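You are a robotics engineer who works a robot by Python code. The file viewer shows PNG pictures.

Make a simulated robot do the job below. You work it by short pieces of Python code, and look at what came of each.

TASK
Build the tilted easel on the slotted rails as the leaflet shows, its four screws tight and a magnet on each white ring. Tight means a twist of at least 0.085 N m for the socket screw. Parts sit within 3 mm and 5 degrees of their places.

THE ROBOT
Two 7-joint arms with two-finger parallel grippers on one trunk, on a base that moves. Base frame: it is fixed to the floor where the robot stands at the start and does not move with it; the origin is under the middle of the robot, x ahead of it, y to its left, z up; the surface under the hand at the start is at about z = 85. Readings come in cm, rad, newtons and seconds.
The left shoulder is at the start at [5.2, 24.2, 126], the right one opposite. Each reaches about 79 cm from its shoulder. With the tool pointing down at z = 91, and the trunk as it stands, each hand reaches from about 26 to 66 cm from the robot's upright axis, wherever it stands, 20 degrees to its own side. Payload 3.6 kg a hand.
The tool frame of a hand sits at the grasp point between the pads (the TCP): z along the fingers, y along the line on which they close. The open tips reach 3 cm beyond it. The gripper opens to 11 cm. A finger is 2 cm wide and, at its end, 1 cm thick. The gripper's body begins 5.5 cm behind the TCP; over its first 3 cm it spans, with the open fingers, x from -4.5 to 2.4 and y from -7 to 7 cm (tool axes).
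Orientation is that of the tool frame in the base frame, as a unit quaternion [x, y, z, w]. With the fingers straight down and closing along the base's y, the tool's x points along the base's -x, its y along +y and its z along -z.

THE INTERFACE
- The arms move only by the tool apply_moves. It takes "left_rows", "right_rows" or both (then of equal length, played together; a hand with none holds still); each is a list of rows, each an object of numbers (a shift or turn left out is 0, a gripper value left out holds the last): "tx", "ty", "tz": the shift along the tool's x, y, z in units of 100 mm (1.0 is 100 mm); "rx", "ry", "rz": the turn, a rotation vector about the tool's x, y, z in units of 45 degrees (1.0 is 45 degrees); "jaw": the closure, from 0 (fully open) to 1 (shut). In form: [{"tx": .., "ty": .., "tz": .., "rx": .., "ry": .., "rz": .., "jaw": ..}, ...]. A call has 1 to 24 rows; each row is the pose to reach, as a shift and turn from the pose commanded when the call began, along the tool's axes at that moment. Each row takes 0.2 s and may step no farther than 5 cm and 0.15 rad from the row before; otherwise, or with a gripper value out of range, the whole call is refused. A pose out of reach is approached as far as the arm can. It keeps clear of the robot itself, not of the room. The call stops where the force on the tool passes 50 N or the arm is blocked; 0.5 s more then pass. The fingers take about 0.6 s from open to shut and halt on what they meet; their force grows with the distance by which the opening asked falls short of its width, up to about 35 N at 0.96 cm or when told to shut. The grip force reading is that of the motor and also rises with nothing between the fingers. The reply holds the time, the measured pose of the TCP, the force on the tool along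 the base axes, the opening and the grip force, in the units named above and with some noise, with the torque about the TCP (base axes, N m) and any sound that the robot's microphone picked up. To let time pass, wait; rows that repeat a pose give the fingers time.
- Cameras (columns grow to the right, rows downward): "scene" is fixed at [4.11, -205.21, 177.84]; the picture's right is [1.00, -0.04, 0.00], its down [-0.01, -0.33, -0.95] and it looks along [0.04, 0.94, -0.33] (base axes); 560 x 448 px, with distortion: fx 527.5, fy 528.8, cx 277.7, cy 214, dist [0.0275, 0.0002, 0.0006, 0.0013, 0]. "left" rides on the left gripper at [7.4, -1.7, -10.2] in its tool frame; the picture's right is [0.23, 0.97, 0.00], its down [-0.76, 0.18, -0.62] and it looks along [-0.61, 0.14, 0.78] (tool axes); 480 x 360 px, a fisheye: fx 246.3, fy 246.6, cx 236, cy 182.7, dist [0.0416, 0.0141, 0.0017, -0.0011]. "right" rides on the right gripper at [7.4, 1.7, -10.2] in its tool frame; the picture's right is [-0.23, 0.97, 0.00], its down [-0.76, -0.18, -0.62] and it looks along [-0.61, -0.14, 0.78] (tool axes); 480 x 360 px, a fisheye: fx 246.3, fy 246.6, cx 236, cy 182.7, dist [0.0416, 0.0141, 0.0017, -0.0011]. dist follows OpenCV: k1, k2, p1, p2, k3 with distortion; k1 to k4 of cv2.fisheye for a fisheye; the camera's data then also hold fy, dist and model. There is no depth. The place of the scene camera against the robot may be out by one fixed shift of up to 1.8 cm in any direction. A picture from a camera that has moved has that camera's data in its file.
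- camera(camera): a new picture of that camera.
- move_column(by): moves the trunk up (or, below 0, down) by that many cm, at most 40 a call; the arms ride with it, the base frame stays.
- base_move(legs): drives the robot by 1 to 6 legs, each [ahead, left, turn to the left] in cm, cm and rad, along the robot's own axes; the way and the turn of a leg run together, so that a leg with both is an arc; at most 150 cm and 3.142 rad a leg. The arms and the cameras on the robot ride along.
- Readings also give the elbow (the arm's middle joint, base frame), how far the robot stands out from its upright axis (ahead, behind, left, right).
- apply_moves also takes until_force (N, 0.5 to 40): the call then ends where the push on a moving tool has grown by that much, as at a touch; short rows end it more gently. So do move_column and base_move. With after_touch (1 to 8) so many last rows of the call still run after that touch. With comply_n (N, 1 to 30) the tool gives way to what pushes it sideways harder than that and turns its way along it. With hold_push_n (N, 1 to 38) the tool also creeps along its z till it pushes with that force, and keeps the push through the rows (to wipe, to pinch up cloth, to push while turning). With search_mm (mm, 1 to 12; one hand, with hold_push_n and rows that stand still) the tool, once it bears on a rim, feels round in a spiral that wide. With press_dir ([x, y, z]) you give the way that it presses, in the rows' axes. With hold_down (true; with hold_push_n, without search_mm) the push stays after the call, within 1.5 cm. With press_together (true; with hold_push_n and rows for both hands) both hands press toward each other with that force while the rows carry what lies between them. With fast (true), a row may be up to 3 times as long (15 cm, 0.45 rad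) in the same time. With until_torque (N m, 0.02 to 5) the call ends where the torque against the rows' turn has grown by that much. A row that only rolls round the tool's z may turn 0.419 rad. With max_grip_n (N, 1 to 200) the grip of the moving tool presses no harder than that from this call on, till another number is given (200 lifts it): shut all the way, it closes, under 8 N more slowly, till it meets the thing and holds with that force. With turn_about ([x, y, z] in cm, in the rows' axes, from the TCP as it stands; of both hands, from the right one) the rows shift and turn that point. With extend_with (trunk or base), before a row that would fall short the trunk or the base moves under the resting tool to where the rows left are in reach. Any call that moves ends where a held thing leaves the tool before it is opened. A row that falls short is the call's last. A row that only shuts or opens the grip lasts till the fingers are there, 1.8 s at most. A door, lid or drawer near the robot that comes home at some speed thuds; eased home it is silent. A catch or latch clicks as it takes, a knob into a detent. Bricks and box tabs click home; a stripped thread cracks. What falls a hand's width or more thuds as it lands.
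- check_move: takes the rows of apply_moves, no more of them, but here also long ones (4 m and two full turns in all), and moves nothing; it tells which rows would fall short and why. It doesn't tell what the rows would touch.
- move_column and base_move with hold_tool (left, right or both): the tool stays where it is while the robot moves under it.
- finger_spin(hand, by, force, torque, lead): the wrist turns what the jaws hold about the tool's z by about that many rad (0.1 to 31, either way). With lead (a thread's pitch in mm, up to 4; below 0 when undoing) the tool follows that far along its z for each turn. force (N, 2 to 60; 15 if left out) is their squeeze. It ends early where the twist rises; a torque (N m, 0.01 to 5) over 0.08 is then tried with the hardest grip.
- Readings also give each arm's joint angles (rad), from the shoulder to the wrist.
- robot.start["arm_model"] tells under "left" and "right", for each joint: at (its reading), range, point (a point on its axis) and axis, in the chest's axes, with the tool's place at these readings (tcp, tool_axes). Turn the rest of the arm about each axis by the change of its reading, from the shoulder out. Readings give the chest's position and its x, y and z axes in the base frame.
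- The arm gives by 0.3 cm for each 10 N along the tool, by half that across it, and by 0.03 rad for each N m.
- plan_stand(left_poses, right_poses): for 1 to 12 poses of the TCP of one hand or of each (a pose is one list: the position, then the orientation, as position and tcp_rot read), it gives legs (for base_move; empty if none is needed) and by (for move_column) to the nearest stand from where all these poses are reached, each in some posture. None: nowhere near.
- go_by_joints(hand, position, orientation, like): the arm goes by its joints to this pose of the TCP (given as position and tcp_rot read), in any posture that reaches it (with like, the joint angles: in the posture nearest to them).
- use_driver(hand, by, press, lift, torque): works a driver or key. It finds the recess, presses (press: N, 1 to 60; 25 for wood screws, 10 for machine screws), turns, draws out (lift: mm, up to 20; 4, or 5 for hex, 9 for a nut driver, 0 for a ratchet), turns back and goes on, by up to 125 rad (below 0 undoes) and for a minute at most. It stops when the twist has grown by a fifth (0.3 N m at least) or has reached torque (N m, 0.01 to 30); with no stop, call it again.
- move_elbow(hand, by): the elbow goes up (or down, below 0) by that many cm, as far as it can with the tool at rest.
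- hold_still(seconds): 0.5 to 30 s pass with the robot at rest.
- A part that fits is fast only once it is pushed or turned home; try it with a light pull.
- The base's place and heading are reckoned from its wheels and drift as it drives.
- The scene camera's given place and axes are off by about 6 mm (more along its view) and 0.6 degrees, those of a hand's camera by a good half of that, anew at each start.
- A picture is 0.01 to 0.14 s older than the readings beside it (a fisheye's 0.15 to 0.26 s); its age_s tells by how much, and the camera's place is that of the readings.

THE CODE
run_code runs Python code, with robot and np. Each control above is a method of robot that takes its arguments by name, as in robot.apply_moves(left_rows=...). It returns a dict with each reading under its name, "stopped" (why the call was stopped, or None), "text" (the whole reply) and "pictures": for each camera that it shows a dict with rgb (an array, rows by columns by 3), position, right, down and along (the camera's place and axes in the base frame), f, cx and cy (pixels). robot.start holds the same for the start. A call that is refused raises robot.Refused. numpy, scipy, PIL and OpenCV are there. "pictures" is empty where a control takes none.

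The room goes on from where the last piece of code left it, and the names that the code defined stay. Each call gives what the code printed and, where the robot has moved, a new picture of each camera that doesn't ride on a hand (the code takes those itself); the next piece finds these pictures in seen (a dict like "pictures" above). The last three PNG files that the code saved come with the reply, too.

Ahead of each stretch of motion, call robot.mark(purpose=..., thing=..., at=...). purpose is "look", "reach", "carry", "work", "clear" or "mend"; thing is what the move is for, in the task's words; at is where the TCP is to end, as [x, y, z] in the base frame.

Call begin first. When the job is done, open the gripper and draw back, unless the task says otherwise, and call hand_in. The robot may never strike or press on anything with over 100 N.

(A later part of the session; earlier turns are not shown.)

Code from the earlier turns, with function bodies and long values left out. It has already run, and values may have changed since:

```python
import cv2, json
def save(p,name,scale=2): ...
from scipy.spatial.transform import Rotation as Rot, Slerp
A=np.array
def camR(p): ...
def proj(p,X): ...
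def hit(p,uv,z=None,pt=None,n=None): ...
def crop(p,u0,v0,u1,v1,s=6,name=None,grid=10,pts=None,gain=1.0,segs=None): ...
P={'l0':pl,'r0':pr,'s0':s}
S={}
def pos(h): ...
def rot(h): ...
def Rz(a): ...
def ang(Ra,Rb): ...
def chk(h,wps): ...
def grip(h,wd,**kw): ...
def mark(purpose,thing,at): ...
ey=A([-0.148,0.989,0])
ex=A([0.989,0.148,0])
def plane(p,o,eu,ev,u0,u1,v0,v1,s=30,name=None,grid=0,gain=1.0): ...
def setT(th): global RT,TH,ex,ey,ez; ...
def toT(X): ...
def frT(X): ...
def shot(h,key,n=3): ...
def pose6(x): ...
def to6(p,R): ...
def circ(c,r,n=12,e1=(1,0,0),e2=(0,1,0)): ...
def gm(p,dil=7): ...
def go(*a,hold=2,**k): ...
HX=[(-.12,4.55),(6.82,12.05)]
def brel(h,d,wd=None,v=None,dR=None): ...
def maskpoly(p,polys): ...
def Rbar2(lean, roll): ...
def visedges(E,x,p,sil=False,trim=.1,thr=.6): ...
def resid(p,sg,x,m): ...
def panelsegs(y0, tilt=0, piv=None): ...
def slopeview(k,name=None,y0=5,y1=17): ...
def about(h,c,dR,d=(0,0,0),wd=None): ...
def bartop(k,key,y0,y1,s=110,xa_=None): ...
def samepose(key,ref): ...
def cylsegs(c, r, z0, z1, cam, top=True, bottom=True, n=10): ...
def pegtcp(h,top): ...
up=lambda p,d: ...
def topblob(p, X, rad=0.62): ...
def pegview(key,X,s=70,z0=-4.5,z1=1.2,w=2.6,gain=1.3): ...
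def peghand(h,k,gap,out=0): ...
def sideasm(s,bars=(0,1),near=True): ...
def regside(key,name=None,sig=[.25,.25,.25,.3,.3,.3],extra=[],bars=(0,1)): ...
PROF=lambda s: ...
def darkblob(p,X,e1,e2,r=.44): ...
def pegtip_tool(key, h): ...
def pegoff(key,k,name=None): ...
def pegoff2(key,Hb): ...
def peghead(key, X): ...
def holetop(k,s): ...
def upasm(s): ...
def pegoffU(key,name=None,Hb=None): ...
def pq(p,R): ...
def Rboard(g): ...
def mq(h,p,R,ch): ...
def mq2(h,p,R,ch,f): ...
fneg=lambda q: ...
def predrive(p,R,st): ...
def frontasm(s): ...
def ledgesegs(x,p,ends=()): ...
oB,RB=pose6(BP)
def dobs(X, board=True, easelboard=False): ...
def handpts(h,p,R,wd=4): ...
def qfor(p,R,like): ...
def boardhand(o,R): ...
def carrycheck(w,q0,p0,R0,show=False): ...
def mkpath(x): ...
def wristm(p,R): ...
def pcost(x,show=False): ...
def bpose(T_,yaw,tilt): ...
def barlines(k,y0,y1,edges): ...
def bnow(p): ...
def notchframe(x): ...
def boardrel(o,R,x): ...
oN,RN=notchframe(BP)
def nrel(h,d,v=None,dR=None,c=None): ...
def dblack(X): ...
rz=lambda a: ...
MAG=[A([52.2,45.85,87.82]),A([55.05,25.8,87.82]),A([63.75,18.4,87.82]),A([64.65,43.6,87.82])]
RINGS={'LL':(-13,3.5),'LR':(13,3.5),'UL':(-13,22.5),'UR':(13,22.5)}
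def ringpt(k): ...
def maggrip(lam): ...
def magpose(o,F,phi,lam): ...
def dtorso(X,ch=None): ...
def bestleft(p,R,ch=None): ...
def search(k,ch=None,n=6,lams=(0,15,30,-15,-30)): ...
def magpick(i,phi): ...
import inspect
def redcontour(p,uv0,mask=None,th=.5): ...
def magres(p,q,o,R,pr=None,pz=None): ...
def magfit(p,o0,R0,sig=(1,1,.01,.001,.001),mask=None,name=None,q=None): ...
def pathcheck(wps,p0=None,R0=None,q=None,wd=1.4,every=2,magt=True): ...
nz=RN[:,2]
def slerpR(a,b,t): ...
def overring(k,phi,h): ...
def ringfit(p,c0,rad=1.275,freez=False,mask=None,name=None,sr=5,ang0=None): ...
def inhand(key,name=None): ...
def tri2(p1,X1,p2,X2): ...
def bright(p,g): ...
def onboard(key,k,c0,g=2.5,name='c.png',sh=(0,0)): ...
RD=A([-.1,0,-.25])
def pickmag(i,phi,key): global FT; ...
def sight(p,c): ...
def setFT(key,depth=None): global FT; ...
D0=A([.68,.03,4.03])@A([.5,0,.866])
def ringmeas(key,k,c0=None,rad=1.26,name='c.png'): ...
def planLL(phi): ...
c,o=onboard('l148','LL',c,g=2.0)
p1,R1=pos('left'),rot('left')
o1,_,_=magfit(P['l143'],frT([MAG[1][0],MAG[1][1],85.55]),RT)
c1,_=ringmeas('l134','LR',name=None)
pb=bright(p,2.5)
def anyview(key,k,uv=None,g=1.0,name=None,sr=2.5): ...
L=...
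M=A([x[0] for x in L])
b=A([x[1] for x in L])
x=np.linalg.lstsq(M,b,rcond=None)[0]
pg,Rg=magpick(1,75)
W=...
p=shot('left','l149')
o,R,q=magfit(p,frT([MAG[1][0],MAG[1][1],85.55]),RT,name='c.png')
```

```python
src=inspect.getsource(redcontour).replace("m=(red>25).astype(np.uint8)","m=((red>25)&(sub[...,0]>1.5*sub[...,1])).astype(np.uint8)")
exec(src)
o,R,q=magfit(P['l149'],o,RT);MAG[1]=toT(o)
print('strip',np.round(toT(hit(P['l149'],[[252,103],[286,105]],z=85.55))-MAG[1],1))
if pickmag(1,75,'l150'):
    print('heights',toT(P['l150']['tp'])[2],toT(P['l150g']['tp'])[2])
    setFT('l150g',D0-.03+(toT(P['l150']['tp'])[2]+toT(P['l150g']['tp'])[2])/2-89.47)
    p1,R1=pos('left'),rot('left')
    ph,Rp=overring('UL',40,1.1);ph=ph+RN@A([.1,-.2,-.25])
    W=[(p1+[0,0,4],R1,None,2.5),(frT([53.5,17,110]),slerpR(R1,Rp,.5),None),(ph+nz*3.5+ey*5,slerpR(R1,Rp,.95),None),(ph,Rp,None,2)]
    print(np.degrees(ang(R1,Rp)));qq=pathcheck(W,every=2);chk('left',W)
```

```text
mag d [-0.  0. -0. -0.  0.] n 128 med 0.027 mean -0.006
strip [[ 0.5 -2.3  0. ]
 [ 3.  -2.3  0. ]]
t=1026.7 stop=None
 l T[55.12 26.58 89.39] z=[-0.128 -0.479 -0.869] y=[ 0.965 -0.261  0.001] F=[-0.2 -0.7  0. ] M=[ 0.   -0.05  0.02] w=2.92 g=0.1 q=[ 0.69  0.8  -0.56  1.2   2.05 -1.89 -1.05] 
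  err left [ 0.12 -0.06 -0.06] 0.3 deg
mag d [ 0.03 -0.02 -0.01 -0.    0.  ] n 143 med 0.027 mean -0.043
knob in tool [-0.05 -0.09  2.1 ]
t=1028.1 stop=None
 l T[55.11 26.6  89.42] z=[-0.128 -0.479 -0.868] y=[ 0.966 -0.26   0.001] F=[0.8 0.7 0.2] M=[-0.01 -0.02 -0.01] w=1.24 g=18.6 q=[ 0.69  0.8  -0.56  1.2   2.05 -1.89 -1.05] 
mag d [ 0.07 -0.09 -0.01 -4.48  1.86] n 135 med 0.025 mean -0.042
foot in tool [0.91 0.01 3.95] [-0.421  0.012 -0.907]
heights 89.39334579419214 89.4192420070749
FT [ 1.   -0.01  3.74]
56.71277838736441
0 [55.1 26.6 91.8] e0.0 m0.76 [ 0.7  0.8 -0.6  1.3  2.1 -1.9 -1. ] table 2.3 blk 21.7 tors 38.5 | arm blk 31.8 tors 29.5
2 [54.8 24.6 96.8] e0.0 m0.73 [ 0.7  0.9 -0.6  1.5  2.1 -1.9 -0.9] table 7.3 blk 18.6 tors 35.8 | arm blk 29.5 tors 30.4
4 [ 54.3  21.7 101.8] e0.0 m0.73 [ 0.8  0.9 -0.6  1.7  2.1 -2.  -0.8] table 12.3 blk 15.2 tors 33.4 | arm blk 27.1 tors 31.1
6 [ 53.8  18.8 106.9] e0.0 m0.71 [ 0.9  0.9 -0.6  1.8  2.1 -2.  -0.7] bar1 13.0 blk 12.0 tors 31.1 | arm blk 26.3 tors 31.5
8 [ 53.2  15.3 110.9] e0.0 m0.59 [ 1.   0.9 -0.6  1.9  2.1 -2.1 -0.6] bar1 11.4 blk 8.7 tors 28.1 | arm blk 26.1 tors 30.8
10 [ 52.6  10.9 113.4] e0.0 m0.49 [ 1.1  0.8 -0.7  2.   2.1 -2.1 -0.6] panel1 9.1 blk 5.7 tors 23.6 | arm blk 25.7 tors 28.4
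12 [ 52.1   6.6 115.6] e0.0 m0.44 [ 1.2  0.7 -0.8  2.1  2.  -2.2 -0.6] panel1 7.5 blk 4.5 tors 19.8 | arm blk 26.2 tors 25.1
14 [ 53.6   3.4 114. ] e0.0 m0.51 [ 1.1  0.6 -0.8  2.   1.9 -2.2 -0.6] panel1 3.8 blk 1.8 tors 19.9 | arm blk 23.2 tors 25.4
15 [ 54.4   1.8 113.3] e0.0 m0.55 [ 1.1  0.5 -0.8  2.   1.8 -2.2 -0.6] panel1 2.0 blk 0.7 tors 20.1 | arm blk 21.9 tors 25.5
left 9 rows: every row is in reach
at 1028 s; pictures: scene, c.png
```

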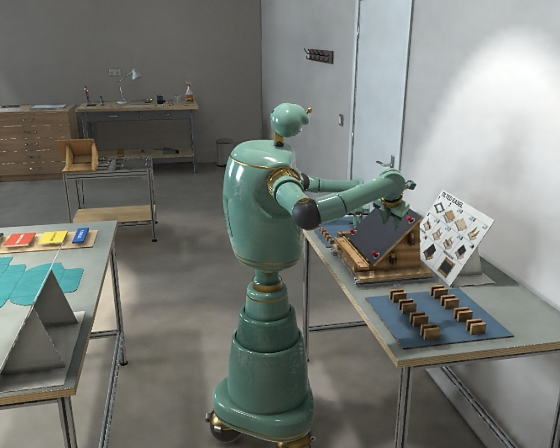

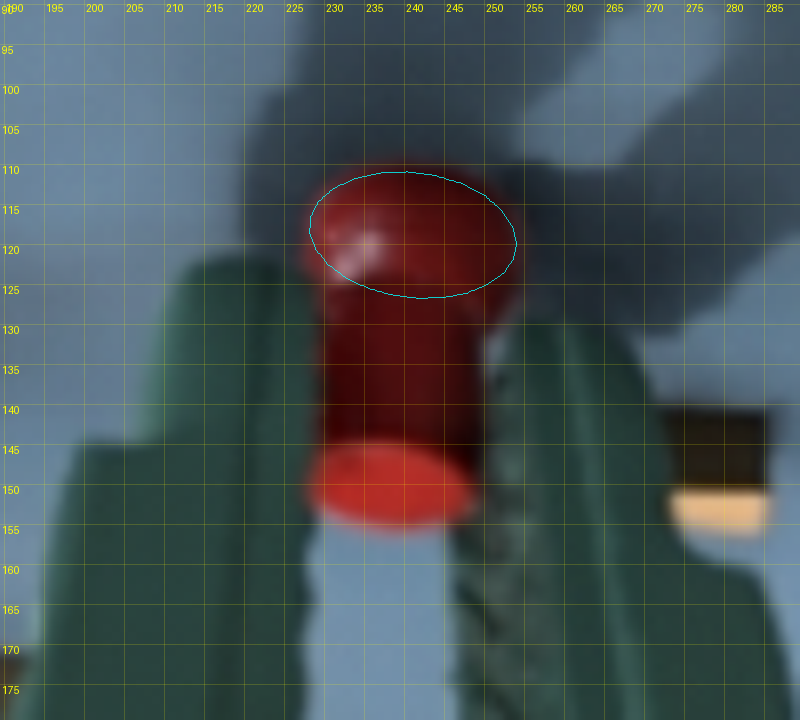

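```python
FT=A([.95,.02,3.93])
ph,Rp=overring('UL',40,1.1);ph=ph+RN@A([.1,-.2,-.25])
W=[(p1+[0,0,4],R1,None,2.5),(frT([53.5,17,110]),slerpR(R1,Rp,.5),None),(ph+nz*3.5+ey*5,slerpR(R1,Rp,.95),None),(ph,Rp,None,2)]
mark('carry','magnet',ph-nz*1.1)
go(left=W,v=4.2,hold=3)
p=shot('left','l151',n=4);save(p,'c2.png')
c,f=ringmeas('l151','UL')
```

```text
t=1031.6 stop=None
 l T[ 54.46   1.77 113.46] z=[ 0.333 -0.326 -0.885] y=[ 0.447 -0.772  0.452] F=[-0.  -1.4 -0.5] M=[0.   0.02 0.01] w=1.24 g=18.7 q=[ 1.14  0.52 -0.79  1.96  1.81 -2.16 -0.64] 
  err left [ 0.09 -0.16  0.03] 0.3 deg
ring d [ 0.4  -0.31 -0.12] r 1.260 n 55 med 0.007
ring vs model [ 0.3  -0.31 -0.37] foot-ring [-0.04  0.18  1.18] foot seen on face [ 1.14 -0.9   0.  ]
at 1032 s; pictures: scene, c2.png, c.png
```

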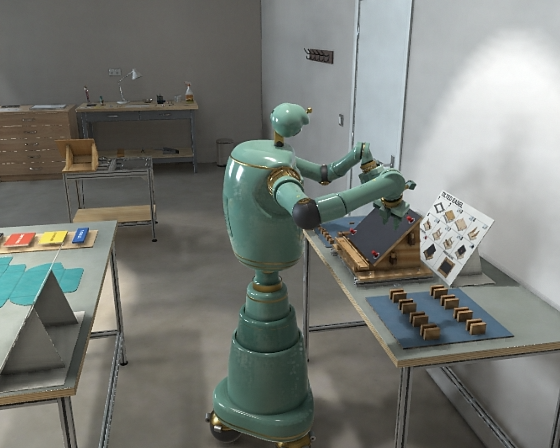

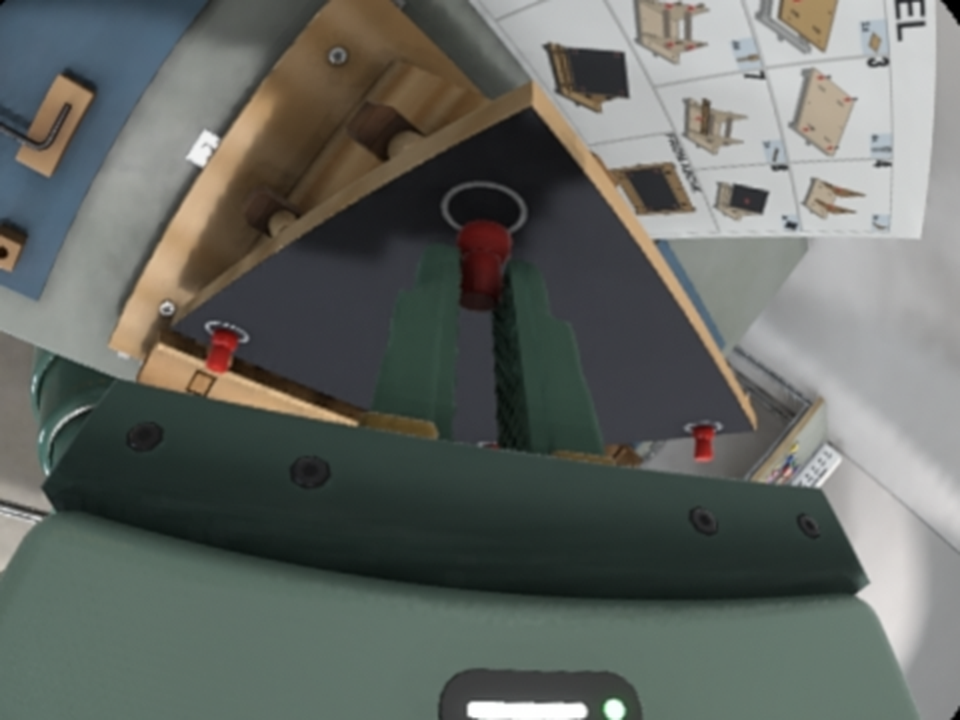

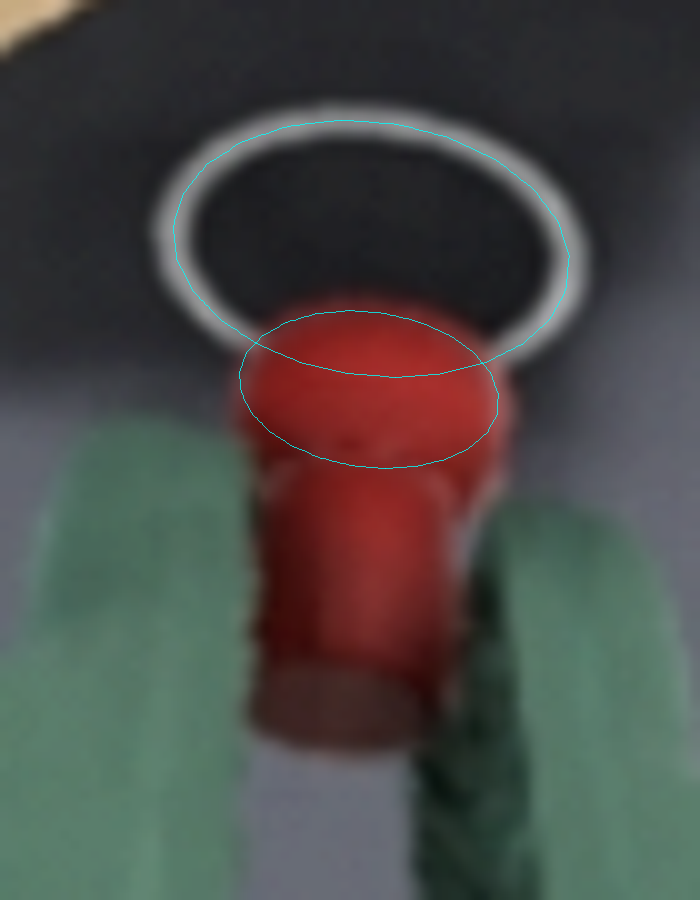

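```python
go(left=[nrel('left',[.11,-.1,-.8])],v=.6,hold=3,until_force=5)
shot('left','l152',n=4);c,f=ringmeas('l152','UL',c)
```

```text
t=1033.1 stop=None
 l T[ 54.86   1.74 112.92] z=[ 0.334 -0.327 -0.884] y=[ 0.447 -0.77   0.454] F=[ 0.1  0.2 -0.2] M=[-0.    0.04  0.01] w=1.24 g=19.1 q=[ 1.12  0.51 -0.78  1.94  1.78 -2.14 -0.67] 
  err left [-0.09  0.09  0.09] 0.1 deg
ring d [0.01 0.03 0.29] r 1.260 n 53 med 0.010
ring vs model [ 0.31 -0.28 -0.08] foot-ring [-0.02  0.06  0.22] foot seen on face [ 0.2  -0.14 -0.  ]
at 1033 s; pictures: scene, c.png
```

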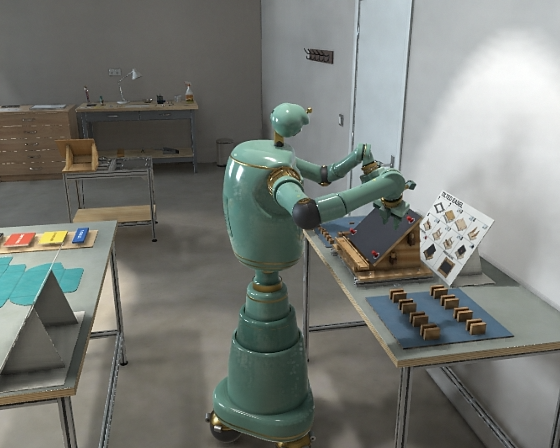

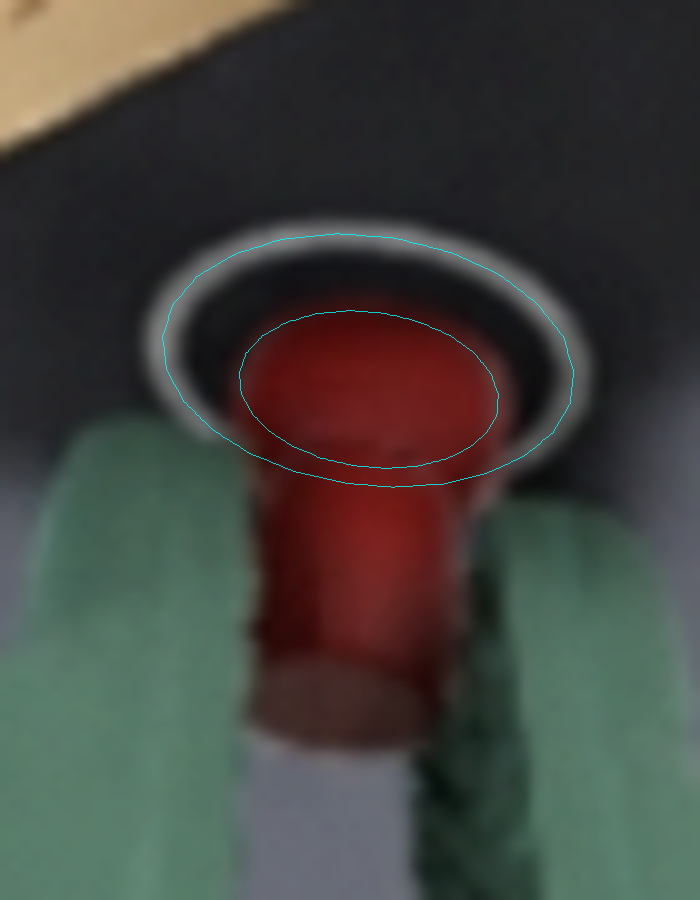

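```python
go(left=[nrel('left',[.05,.04,-.36])],v=.13,hold=3,until_force=4.5,ease=False)
p=shot('left','l153',n=5);c,f=ringmeas('l153','UL',c,name=None)
plane(p,c,RN[:,0],RN[:,1],-2.5,2.5,-2.5,2.5,160,'c2.png',grid=.5,gain=2.5)
print(np.round(A(S['left_wrist_force'])@RN,1),np.round(A(S['left_mean force'])@RN,1))
```

```text
t=1034.5 stop=None
 l T[ 55.14   1.77 112.72] z=[ 0.334 -0.328 -0.884] y=[ 0.446 -0.771  0.455] F=[-1.7  0.2  3. ] M=[-0.01 -0.02  0.03] w=1.24 g=18.6 q=[ 1.12  0.51 -0.78  1.94  1.77 -2.14 -0.68] 
  err left [-0.    0.09  0.03] 0.1 deg
ring d [-0.06  0.06 -0.26] r 1.260 n 50 med 0.007
ring vs model [ 0.25 -0.22 -0.34] foot-ring [0.   0.05 0.14] foot seen on face [ 0.14 -0.08  0.  ]
[-0.2  0.9  3.3] [-0.9  1.1  2.7]
at 1035 s; pictures: scene, c2.png
```

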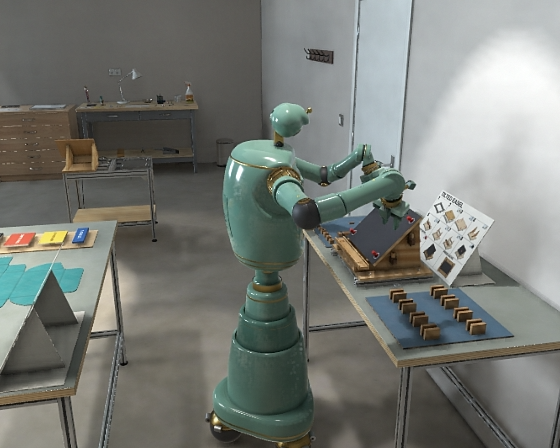

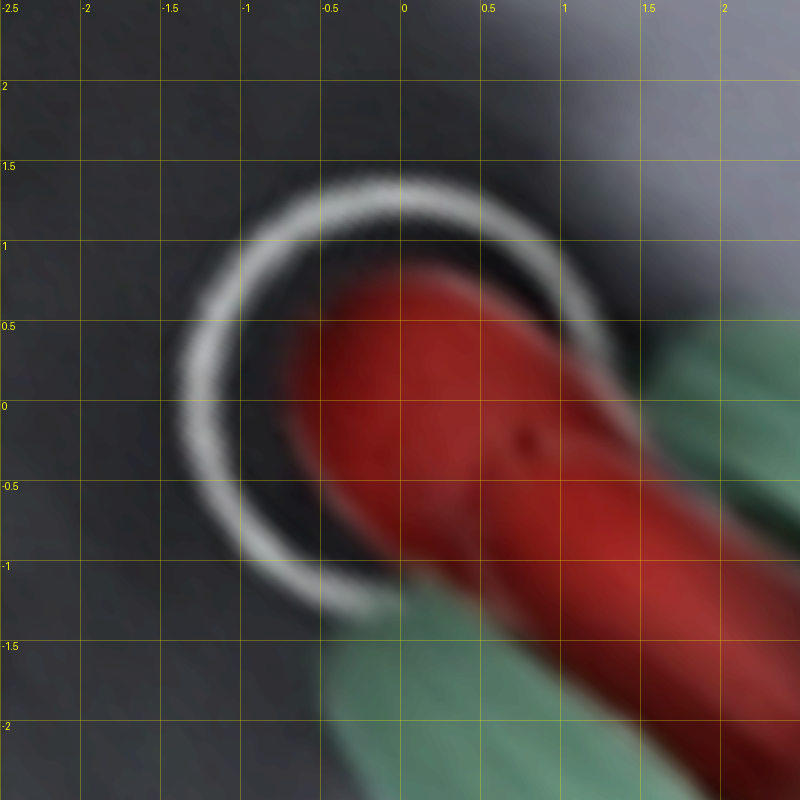

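```python
mark('clear','magnet',pos('left')+nz*4)
grip('left',2.9)
shot('left','l154',n=6);c,o=onboard('l154','UL',c,g=2.0)
plane(P['l154'],c,RN[:,0],RN[:,1],-2.5,2.5,-2.5,2.5,160,'c2.png',grid=.5,gain=2.5)
save(P['l154'],'c3.png')
for k in('LL','UR'): anyview('l154',k);anyview('l151',k)
```

```text
t=1035.2 stop=None
 l T[ 55.2    1.72 112.68] z=[ 0.335 -0.329 -0.883] y=[ 0.445 -0.771  0.456] F=[ 0.3  0.  -0.1] M=[-0.04  0.03  0.02] w=2.95 g=0.1 q=[ 1.11  0.51 -0.78  1.93  1.76 -2.14 -0.68] 
ring d [0.05 0.04 0.17] r 1.260 n 54 med 0.007
ring vs model [ 0.3  -0.18 -0.17] foot-ring [ 0.02  0.04 -0.09] foot seen on face [-0.07  0.12 -0.  ]
mag d [ 0.14 -0.19 -0.   -0.   -0.  ] n 141 med 0.018 mean -0.008
magnet-ring [ 0.14 -0.19 -0.  ]
ring d [ 0.43 -0.56 -0.  ] r 1.221 n 48 med 0.010
mag d [ 0.24 -0.63  0.   -0.    0.  ] n 81 med 0.076 mean 0.057
l154 LL sight [-0.31   0.951] el 17 dist 30 lat -0.04 toward cam -0.68
ring d [ 0.26 -0.29 -0.  ] r 1.218 n 51 med 0.007
mag d [ 0.08 -0.16 -0.   -0.   -0.  ] n 76 med 0.081 mean -0.032
l151 LL sight [-0.307  0.952] el 19 dist 30 lat -0.02 toward cam -0.18
ring d [ 0.85 -0.18 -0.  ] r 1.197 n 44 med 0.038
mag d [-0.01 -0.04 -0.   -0.   -0.  ] n 56 med 0.059 mean -0.109
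l154 UR sight [-0.974  0.225] el 14 dist 37 lat 0.04 toward cam 0.01
ring d [-0.2 -0.1  0. ] r 1.146 n 40 med 0.022
mag d [ 0.2  -0.07 -0.   -0.   -0.  ] n 59 med 0.032 mean -0.092
l151 UR sight [-0.973  0.23 ] el 16 dist 37 lat 0.02 toward cam -0.21
at 1035 s; pictures: scene, c.png, c2.png, c3.png
```

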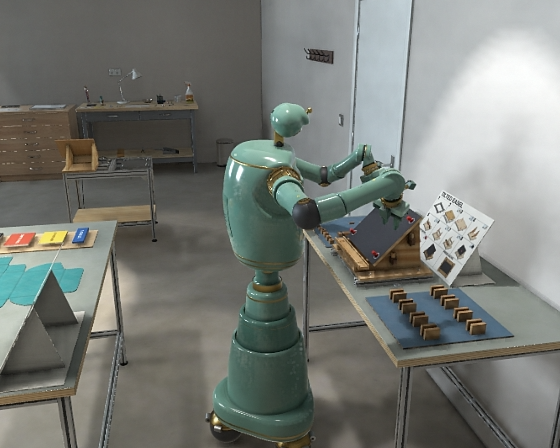

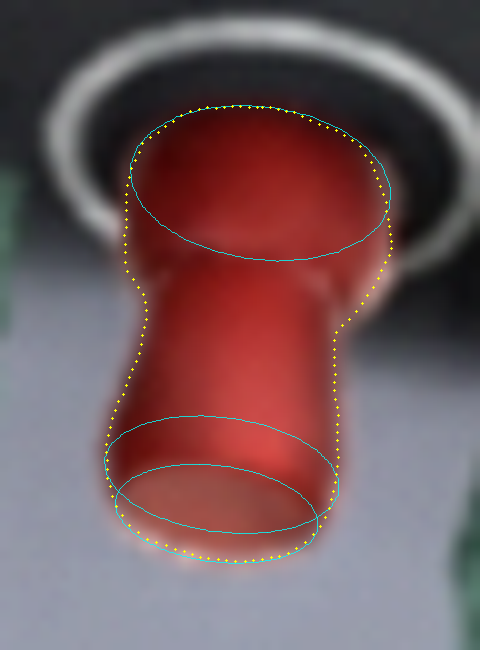

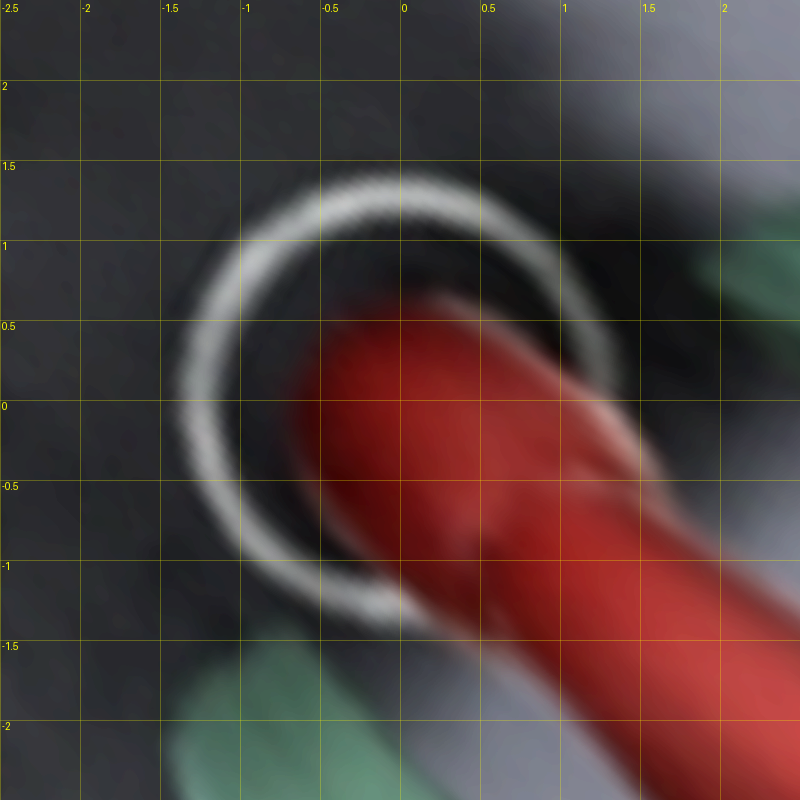

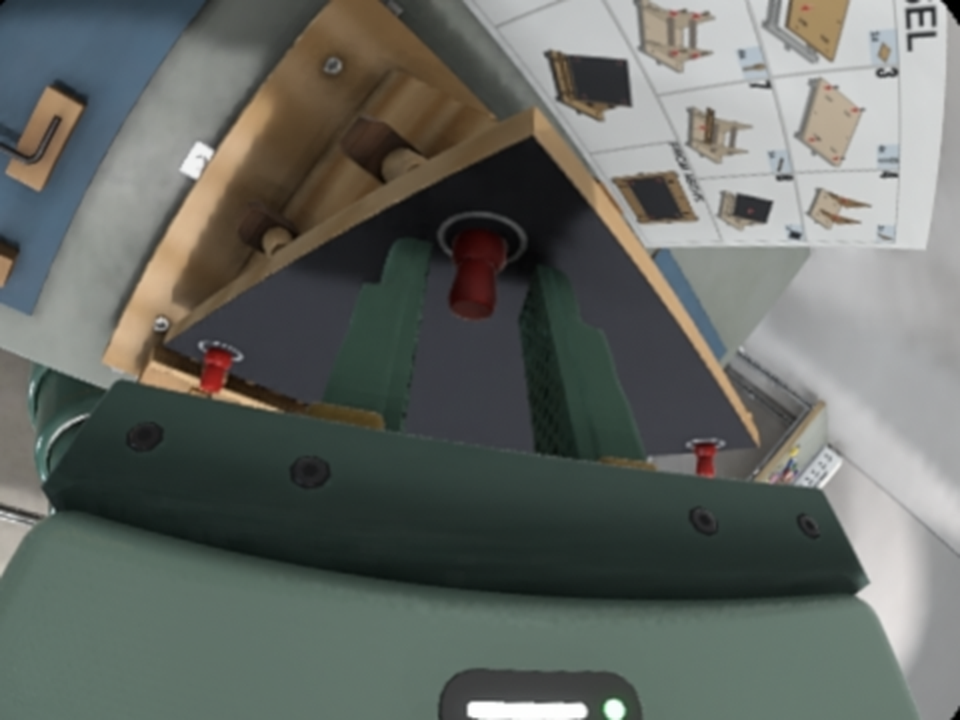

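```python
p1,R1=pos('left'),rot('left');pl=P['l154'];cm=pl['tR'].T@(pl['position']-pl['tp']);Cm=pl['tR'].T@camR(pl);mk=gm(pl,3)
def virt(p,R):
    q=dict(pl);M=R@Cm;q.update(position=p+R@cm,right=M[:,0],down=M[:,1],along=M[:,2]);return q
key=[ringpt(k) for k in RINGS]+[oB+RB@A(x) for x in[(-15,18,0),(15,18,0),(-15,15.5,4),(HX[0][0],15,HX[0][1]),(HX[1][0],15,HX[1][1])]]
best=[]
for u in(44,48,52,56):
  for v in(18,22,26,30):
    for z in(108,112,116,120):
      for yaw in(-30,-15,0,15,30,45):
        for pit in(-45,-30,-15,0):
            p=frT([u,v,z]);R=Rz(yaw)@R1@Rot.from_rotvec([0,np.radians(-pit),0]).as_matrix();uv=proj(virt(p,R),A(key))
            ok=(uv[:,0]>10)&(uv[:,0]<470)&(uv[:,1]>8)&(uv[:,1]<190);ok&=mk[np.clip(uv[:,1],0,359).astype(int),np.clip(uv[:,0],0,479).astype(int)]==0
            best.append((-ok.sum(),np.linalg.norm(p-p1)/4+ang(R,R1)/.13,u,v,z,yaw,pit))
best.sort();print(best[:8])
```

```text
[(np.int64(-9), np.float64(9.357187454121911), 48, 30, 116, -15, 0), (np.int64(-9), np.float64(9.422284187803413), 56, 22, 120, -30, 0), (np.int64(-9), np.float64(9.653326559932722), 44, 22, 120, -30, -15), (np.int64(-9), np.float64(9.835751149283926), 44, 30, 120, -15, 0), (np.int64(-8), np.float64(7.091265913798324), 44, 18, 108, -15, 0), (np.int64(-8), np.float64(7.697100475046147), 48, 22, 120, -15, 0), (np.int64(-8), np.float64(7.8087458127797404), 44, 22, 112, -15, 0), (np.int64(-8), np.float64(7.923344879057423), 44, 22, 108, -15, 0)]
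at 1035 s; pictures: none, as the robot has not moved
```

```python
pe=frT([48,28,116]);Re=Rz(-15)@R1
W=[(p1+nz*4,R1,None,2),(frT([50,12,117]),slerpR(R1,Re,.4),None),(pe,Re,None)]
qq=pathcheck(W,every=2,wd=2.9,magt=False);r=chk('left',W)
if 'every row' in r['text']:
    mark('clear','easel',pe)
    go(left=W,v=4,hold=3)
    p=shot('left','l155',n=6);pr=shot('right','r155',n=6);ps=shot('scene','s155',n=6)
    crop(p,80,0,400,210,4,'c.png',grid=0,gain=1.5);crop(pr,60,0,300,150,5,'c2.png',grid=0,gain=1.2);crop(ps,320,190,450,300,9,'c3.png',grid=0,gain=1.2)
```

```text
0 [ 53.8   1.7 114.1] e0.0 m0.53 [ 1.2  0.5 -0.8  2.   1.8 -2.2 -0.6] panel1 3.8 blk 2.6 tors 19.5 | arm blk 22.7 tors 25.0
2 [ 51.7   4.6 115.9] e0.0 m0.43 [ 1.2  0.6 -0.8  2.1  2.  -2.2 -0.6] panel1 6.9 blk 5.4 tors 18.8 | arm blk 26.0 tors 24.1
4 [ 50.4  10.3 116.8] e0.0 m0.36 [ 1.1  0.8 -0.6  2.2  2.1 -2.2 -0.7] panel1 11.0 blk 8.0 tors 20.5 | arm blk 29.4 tors 25.3
6 [ 49.5  16.2 116.7] e0.0 m0.34 [ 1.   1.  -0.5  2.2  2.2 -2.1 -1. ] panel1 15.7 blk 12.2 tors 22.7 | arm blk 32.9 tors 27.7
8 [ 48.7  22.1 116.4] e0.0 m0.38 [ 0.8  1.1 -0.3  2.1  2.2 -2.1 -1.2] peg1 20.6 blk 17.2 tors 25.8 | arm blk 36.8 tors 30.3
10 [ 48.  28. 116.] e0.0 m0.46 [ 0.5  1.2  0.   2.1  2.3 -2.  -1.5] bar1 25.5 blk 22.5 tors 29.1 | arm blk 41.3 tors 32.4
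left 6 rows: every row is in reach
t=1037.9 stop=None
 l T[ 48.01  27.96 116.13] z=[ 0.237 -0.404 -0.883] y=[ 0.234 -0.859  0.456] F=[-0.8  0.   0.2] M=[ 0.01 -0.01  0.01] w=2.95 g=0.1 q=[ 0.5   1.21  0.03  2.06  2.34 -2.05 -1.46] 
  err left [ 0.01 -0.04  0.13] 0.2 deg
at 1038 s; pictures: scene, c.png, c2.png, c3.png
```

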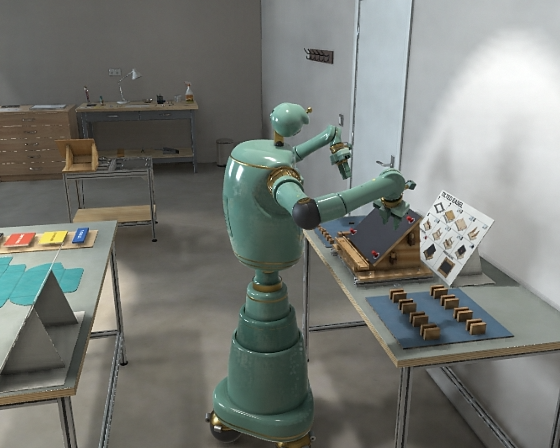

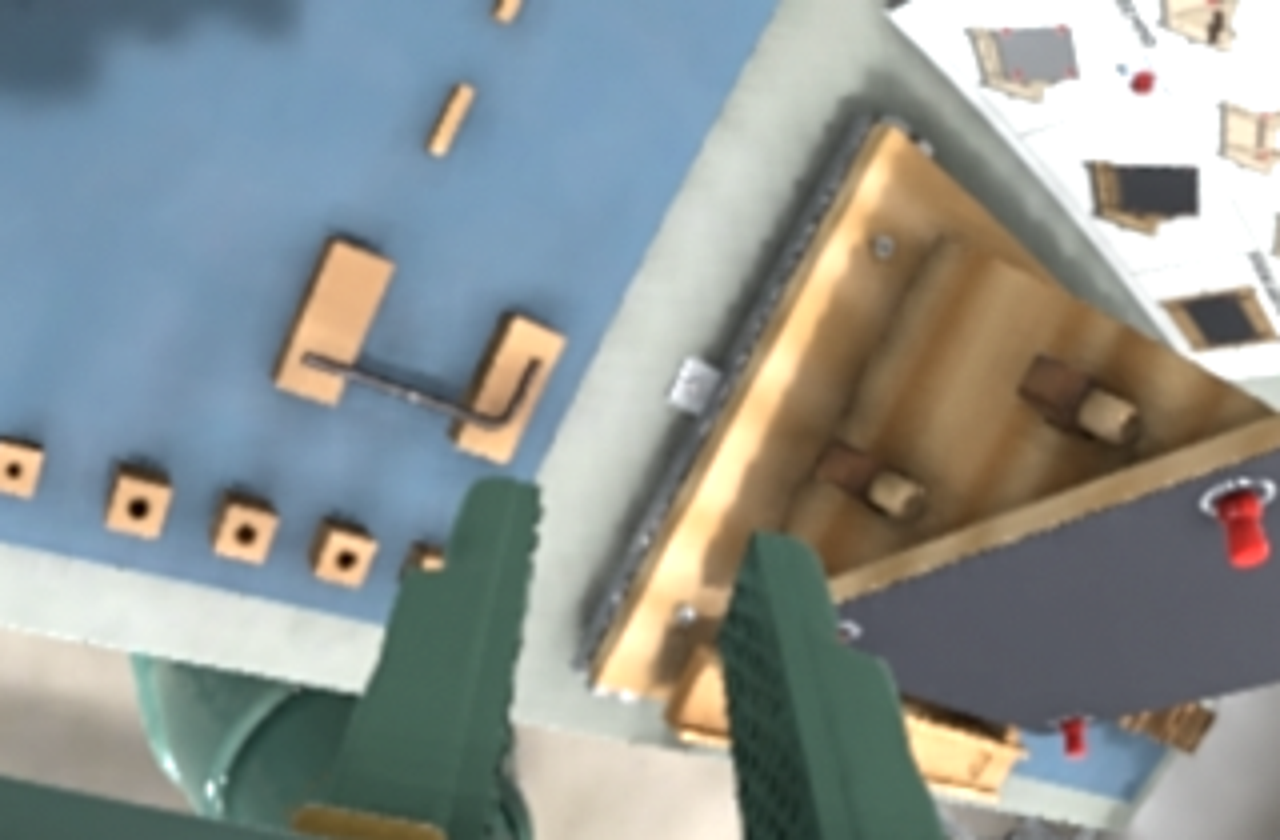

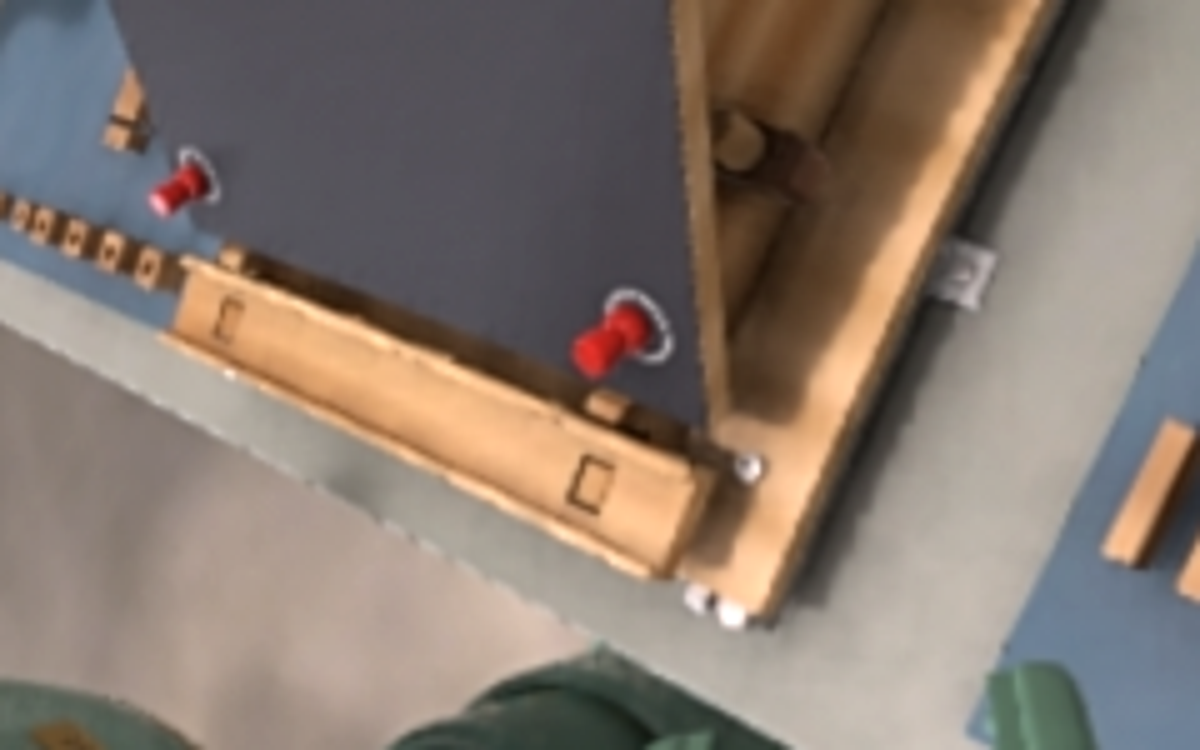

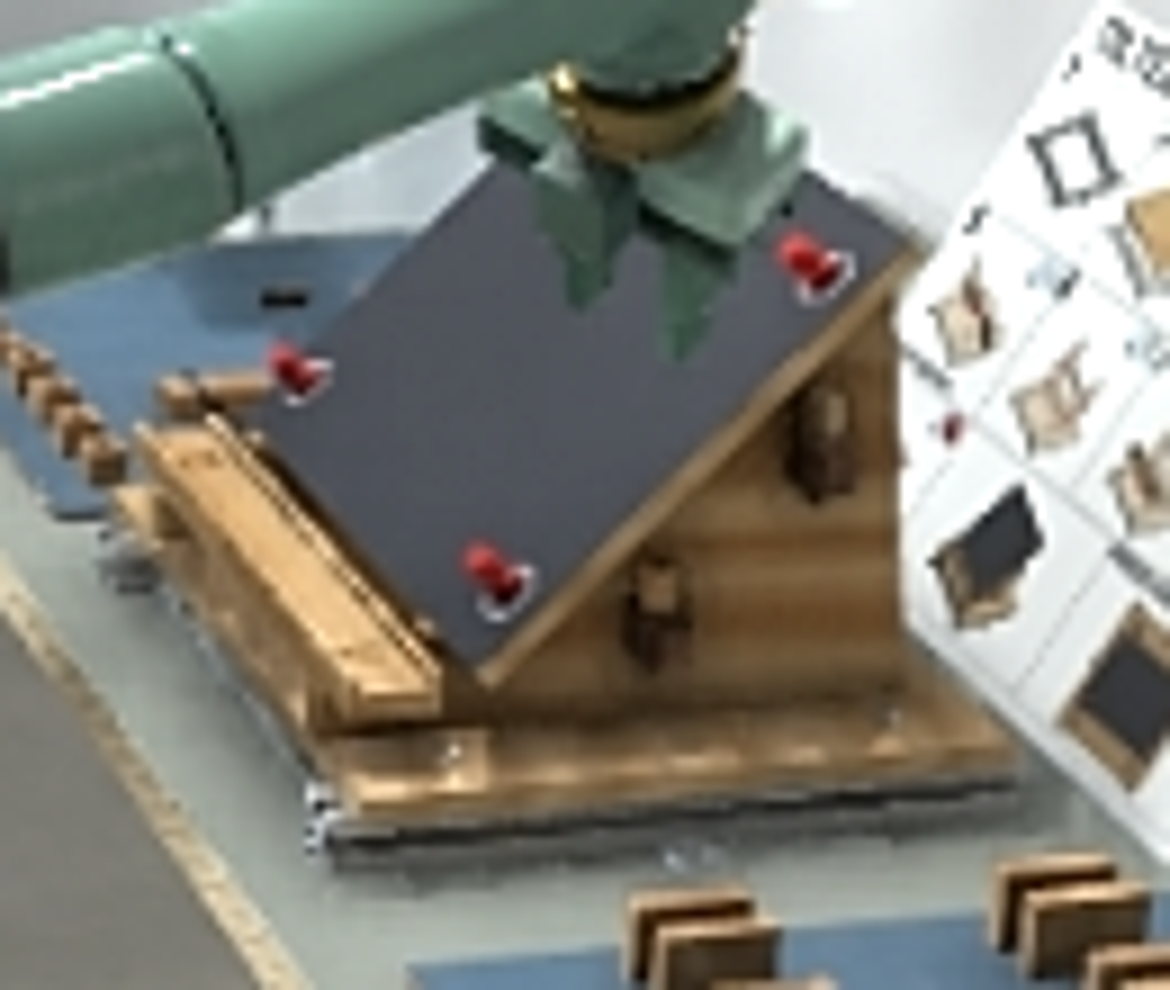

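```python
for k_,r_ in[('r135','LR'),('r155','LR'),('r149','LL'),('r155','LL'),('l155','UL')]: anyview(k_,r_)
print(HX)
def overlay(p,x,name,box,s,g):
    o,R=pose6(x);on,Rn=notchframe(x);B=lambda *a:o+R@A(a,float);N=lambda *a:on+Rn@A(a,float)
    sg=[(B(-15,y,0),B(15,y,0)) for y in(-18,18)]+[(B(-15,-18,0),B(-15,18,0))]
    for z in(0,1.25): sg+=[(N(X,0,z),N(X,26,z)) for X in(-15.5,15.5)]
    sg+=[(N(-15.5,Y,1.25),N(15.5,Y,1.25)) for Y in(0,26)]
    for k in(0,1):
        for y in(-13.25,13.25): sg+=circ(B(HX[k][0],y,HX[k][1]+3.2),.7,12,R[:,0],R[:,1])
    crop(p,*box,s,name,grid=0,gain=g,segs=sg)
x=to6(oB,RB)
overlay(P['l155'],x,'c.png',(200,10,440,210),5,1.5);overlay(P['r155'],x,'c2.png',(60,0,300,150),5,1.2);overlay(P['l151'],x,'c3.png',(40,0,400,230),4,1.5)
```

```text
ring d [ 0.01 -0.06  0.  ] r 1.226 n 43 med 0.013
mag d [-0.21 -0.06 -0.   -0.    0.  ] n 53 med 0.047 mean -0.041
r135 LR sight [0.721 0.693] el 35 dist 42 lat 0.10 toward cam -0.19
ring d [-0.06 -0.03 -0.  ] r 1.238 n 43 med 0.017
mag d [-0.34 -0.11 -0.   -0.    0.  ] n 54 med 0.051 mean -0.036
r155 LR sight [0.72  0.694] el 35 dist 42 lat 0.16 toward cam -0.32
ring d [-0.09 -0.06  0.  ] r 1.212 n 34 med 0.019
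mag d [ 0.04 -0.08 -0.    0.    0.  ] n 35 med 0.078 mean -0.146
r149 LL sight [0.904 0.427] el 23 dist 61 lat -0.08 toward cam -0.00
ring d [-0.14 -0.1   0.  ] r 1.204 n 40 med 0.016
mag d [ 0.2   0.04 -0.   -0.   -0.  ] n 34 med 0.060 mean -0.136
r155 LL sight [0.904 0.427] el 23 dist 61 lat -0.05 toward cam 0.20
ring d [ 0.32 -0.25 -0.  ] r 1.230 n 47 med 0.009
mag d [ 0.22 -0.13 -0.    0.   -0.  ] n 61 med 0.059 mean -0.032
l155 UL sight [-0.981  0.194] el 24 dist 38 lat 0.08 toward cam -0.24
[(-0.12, 4.55), (6.82, 12.05)]
at 1038 s; pictures: c.png, c2.png, c3.png
```

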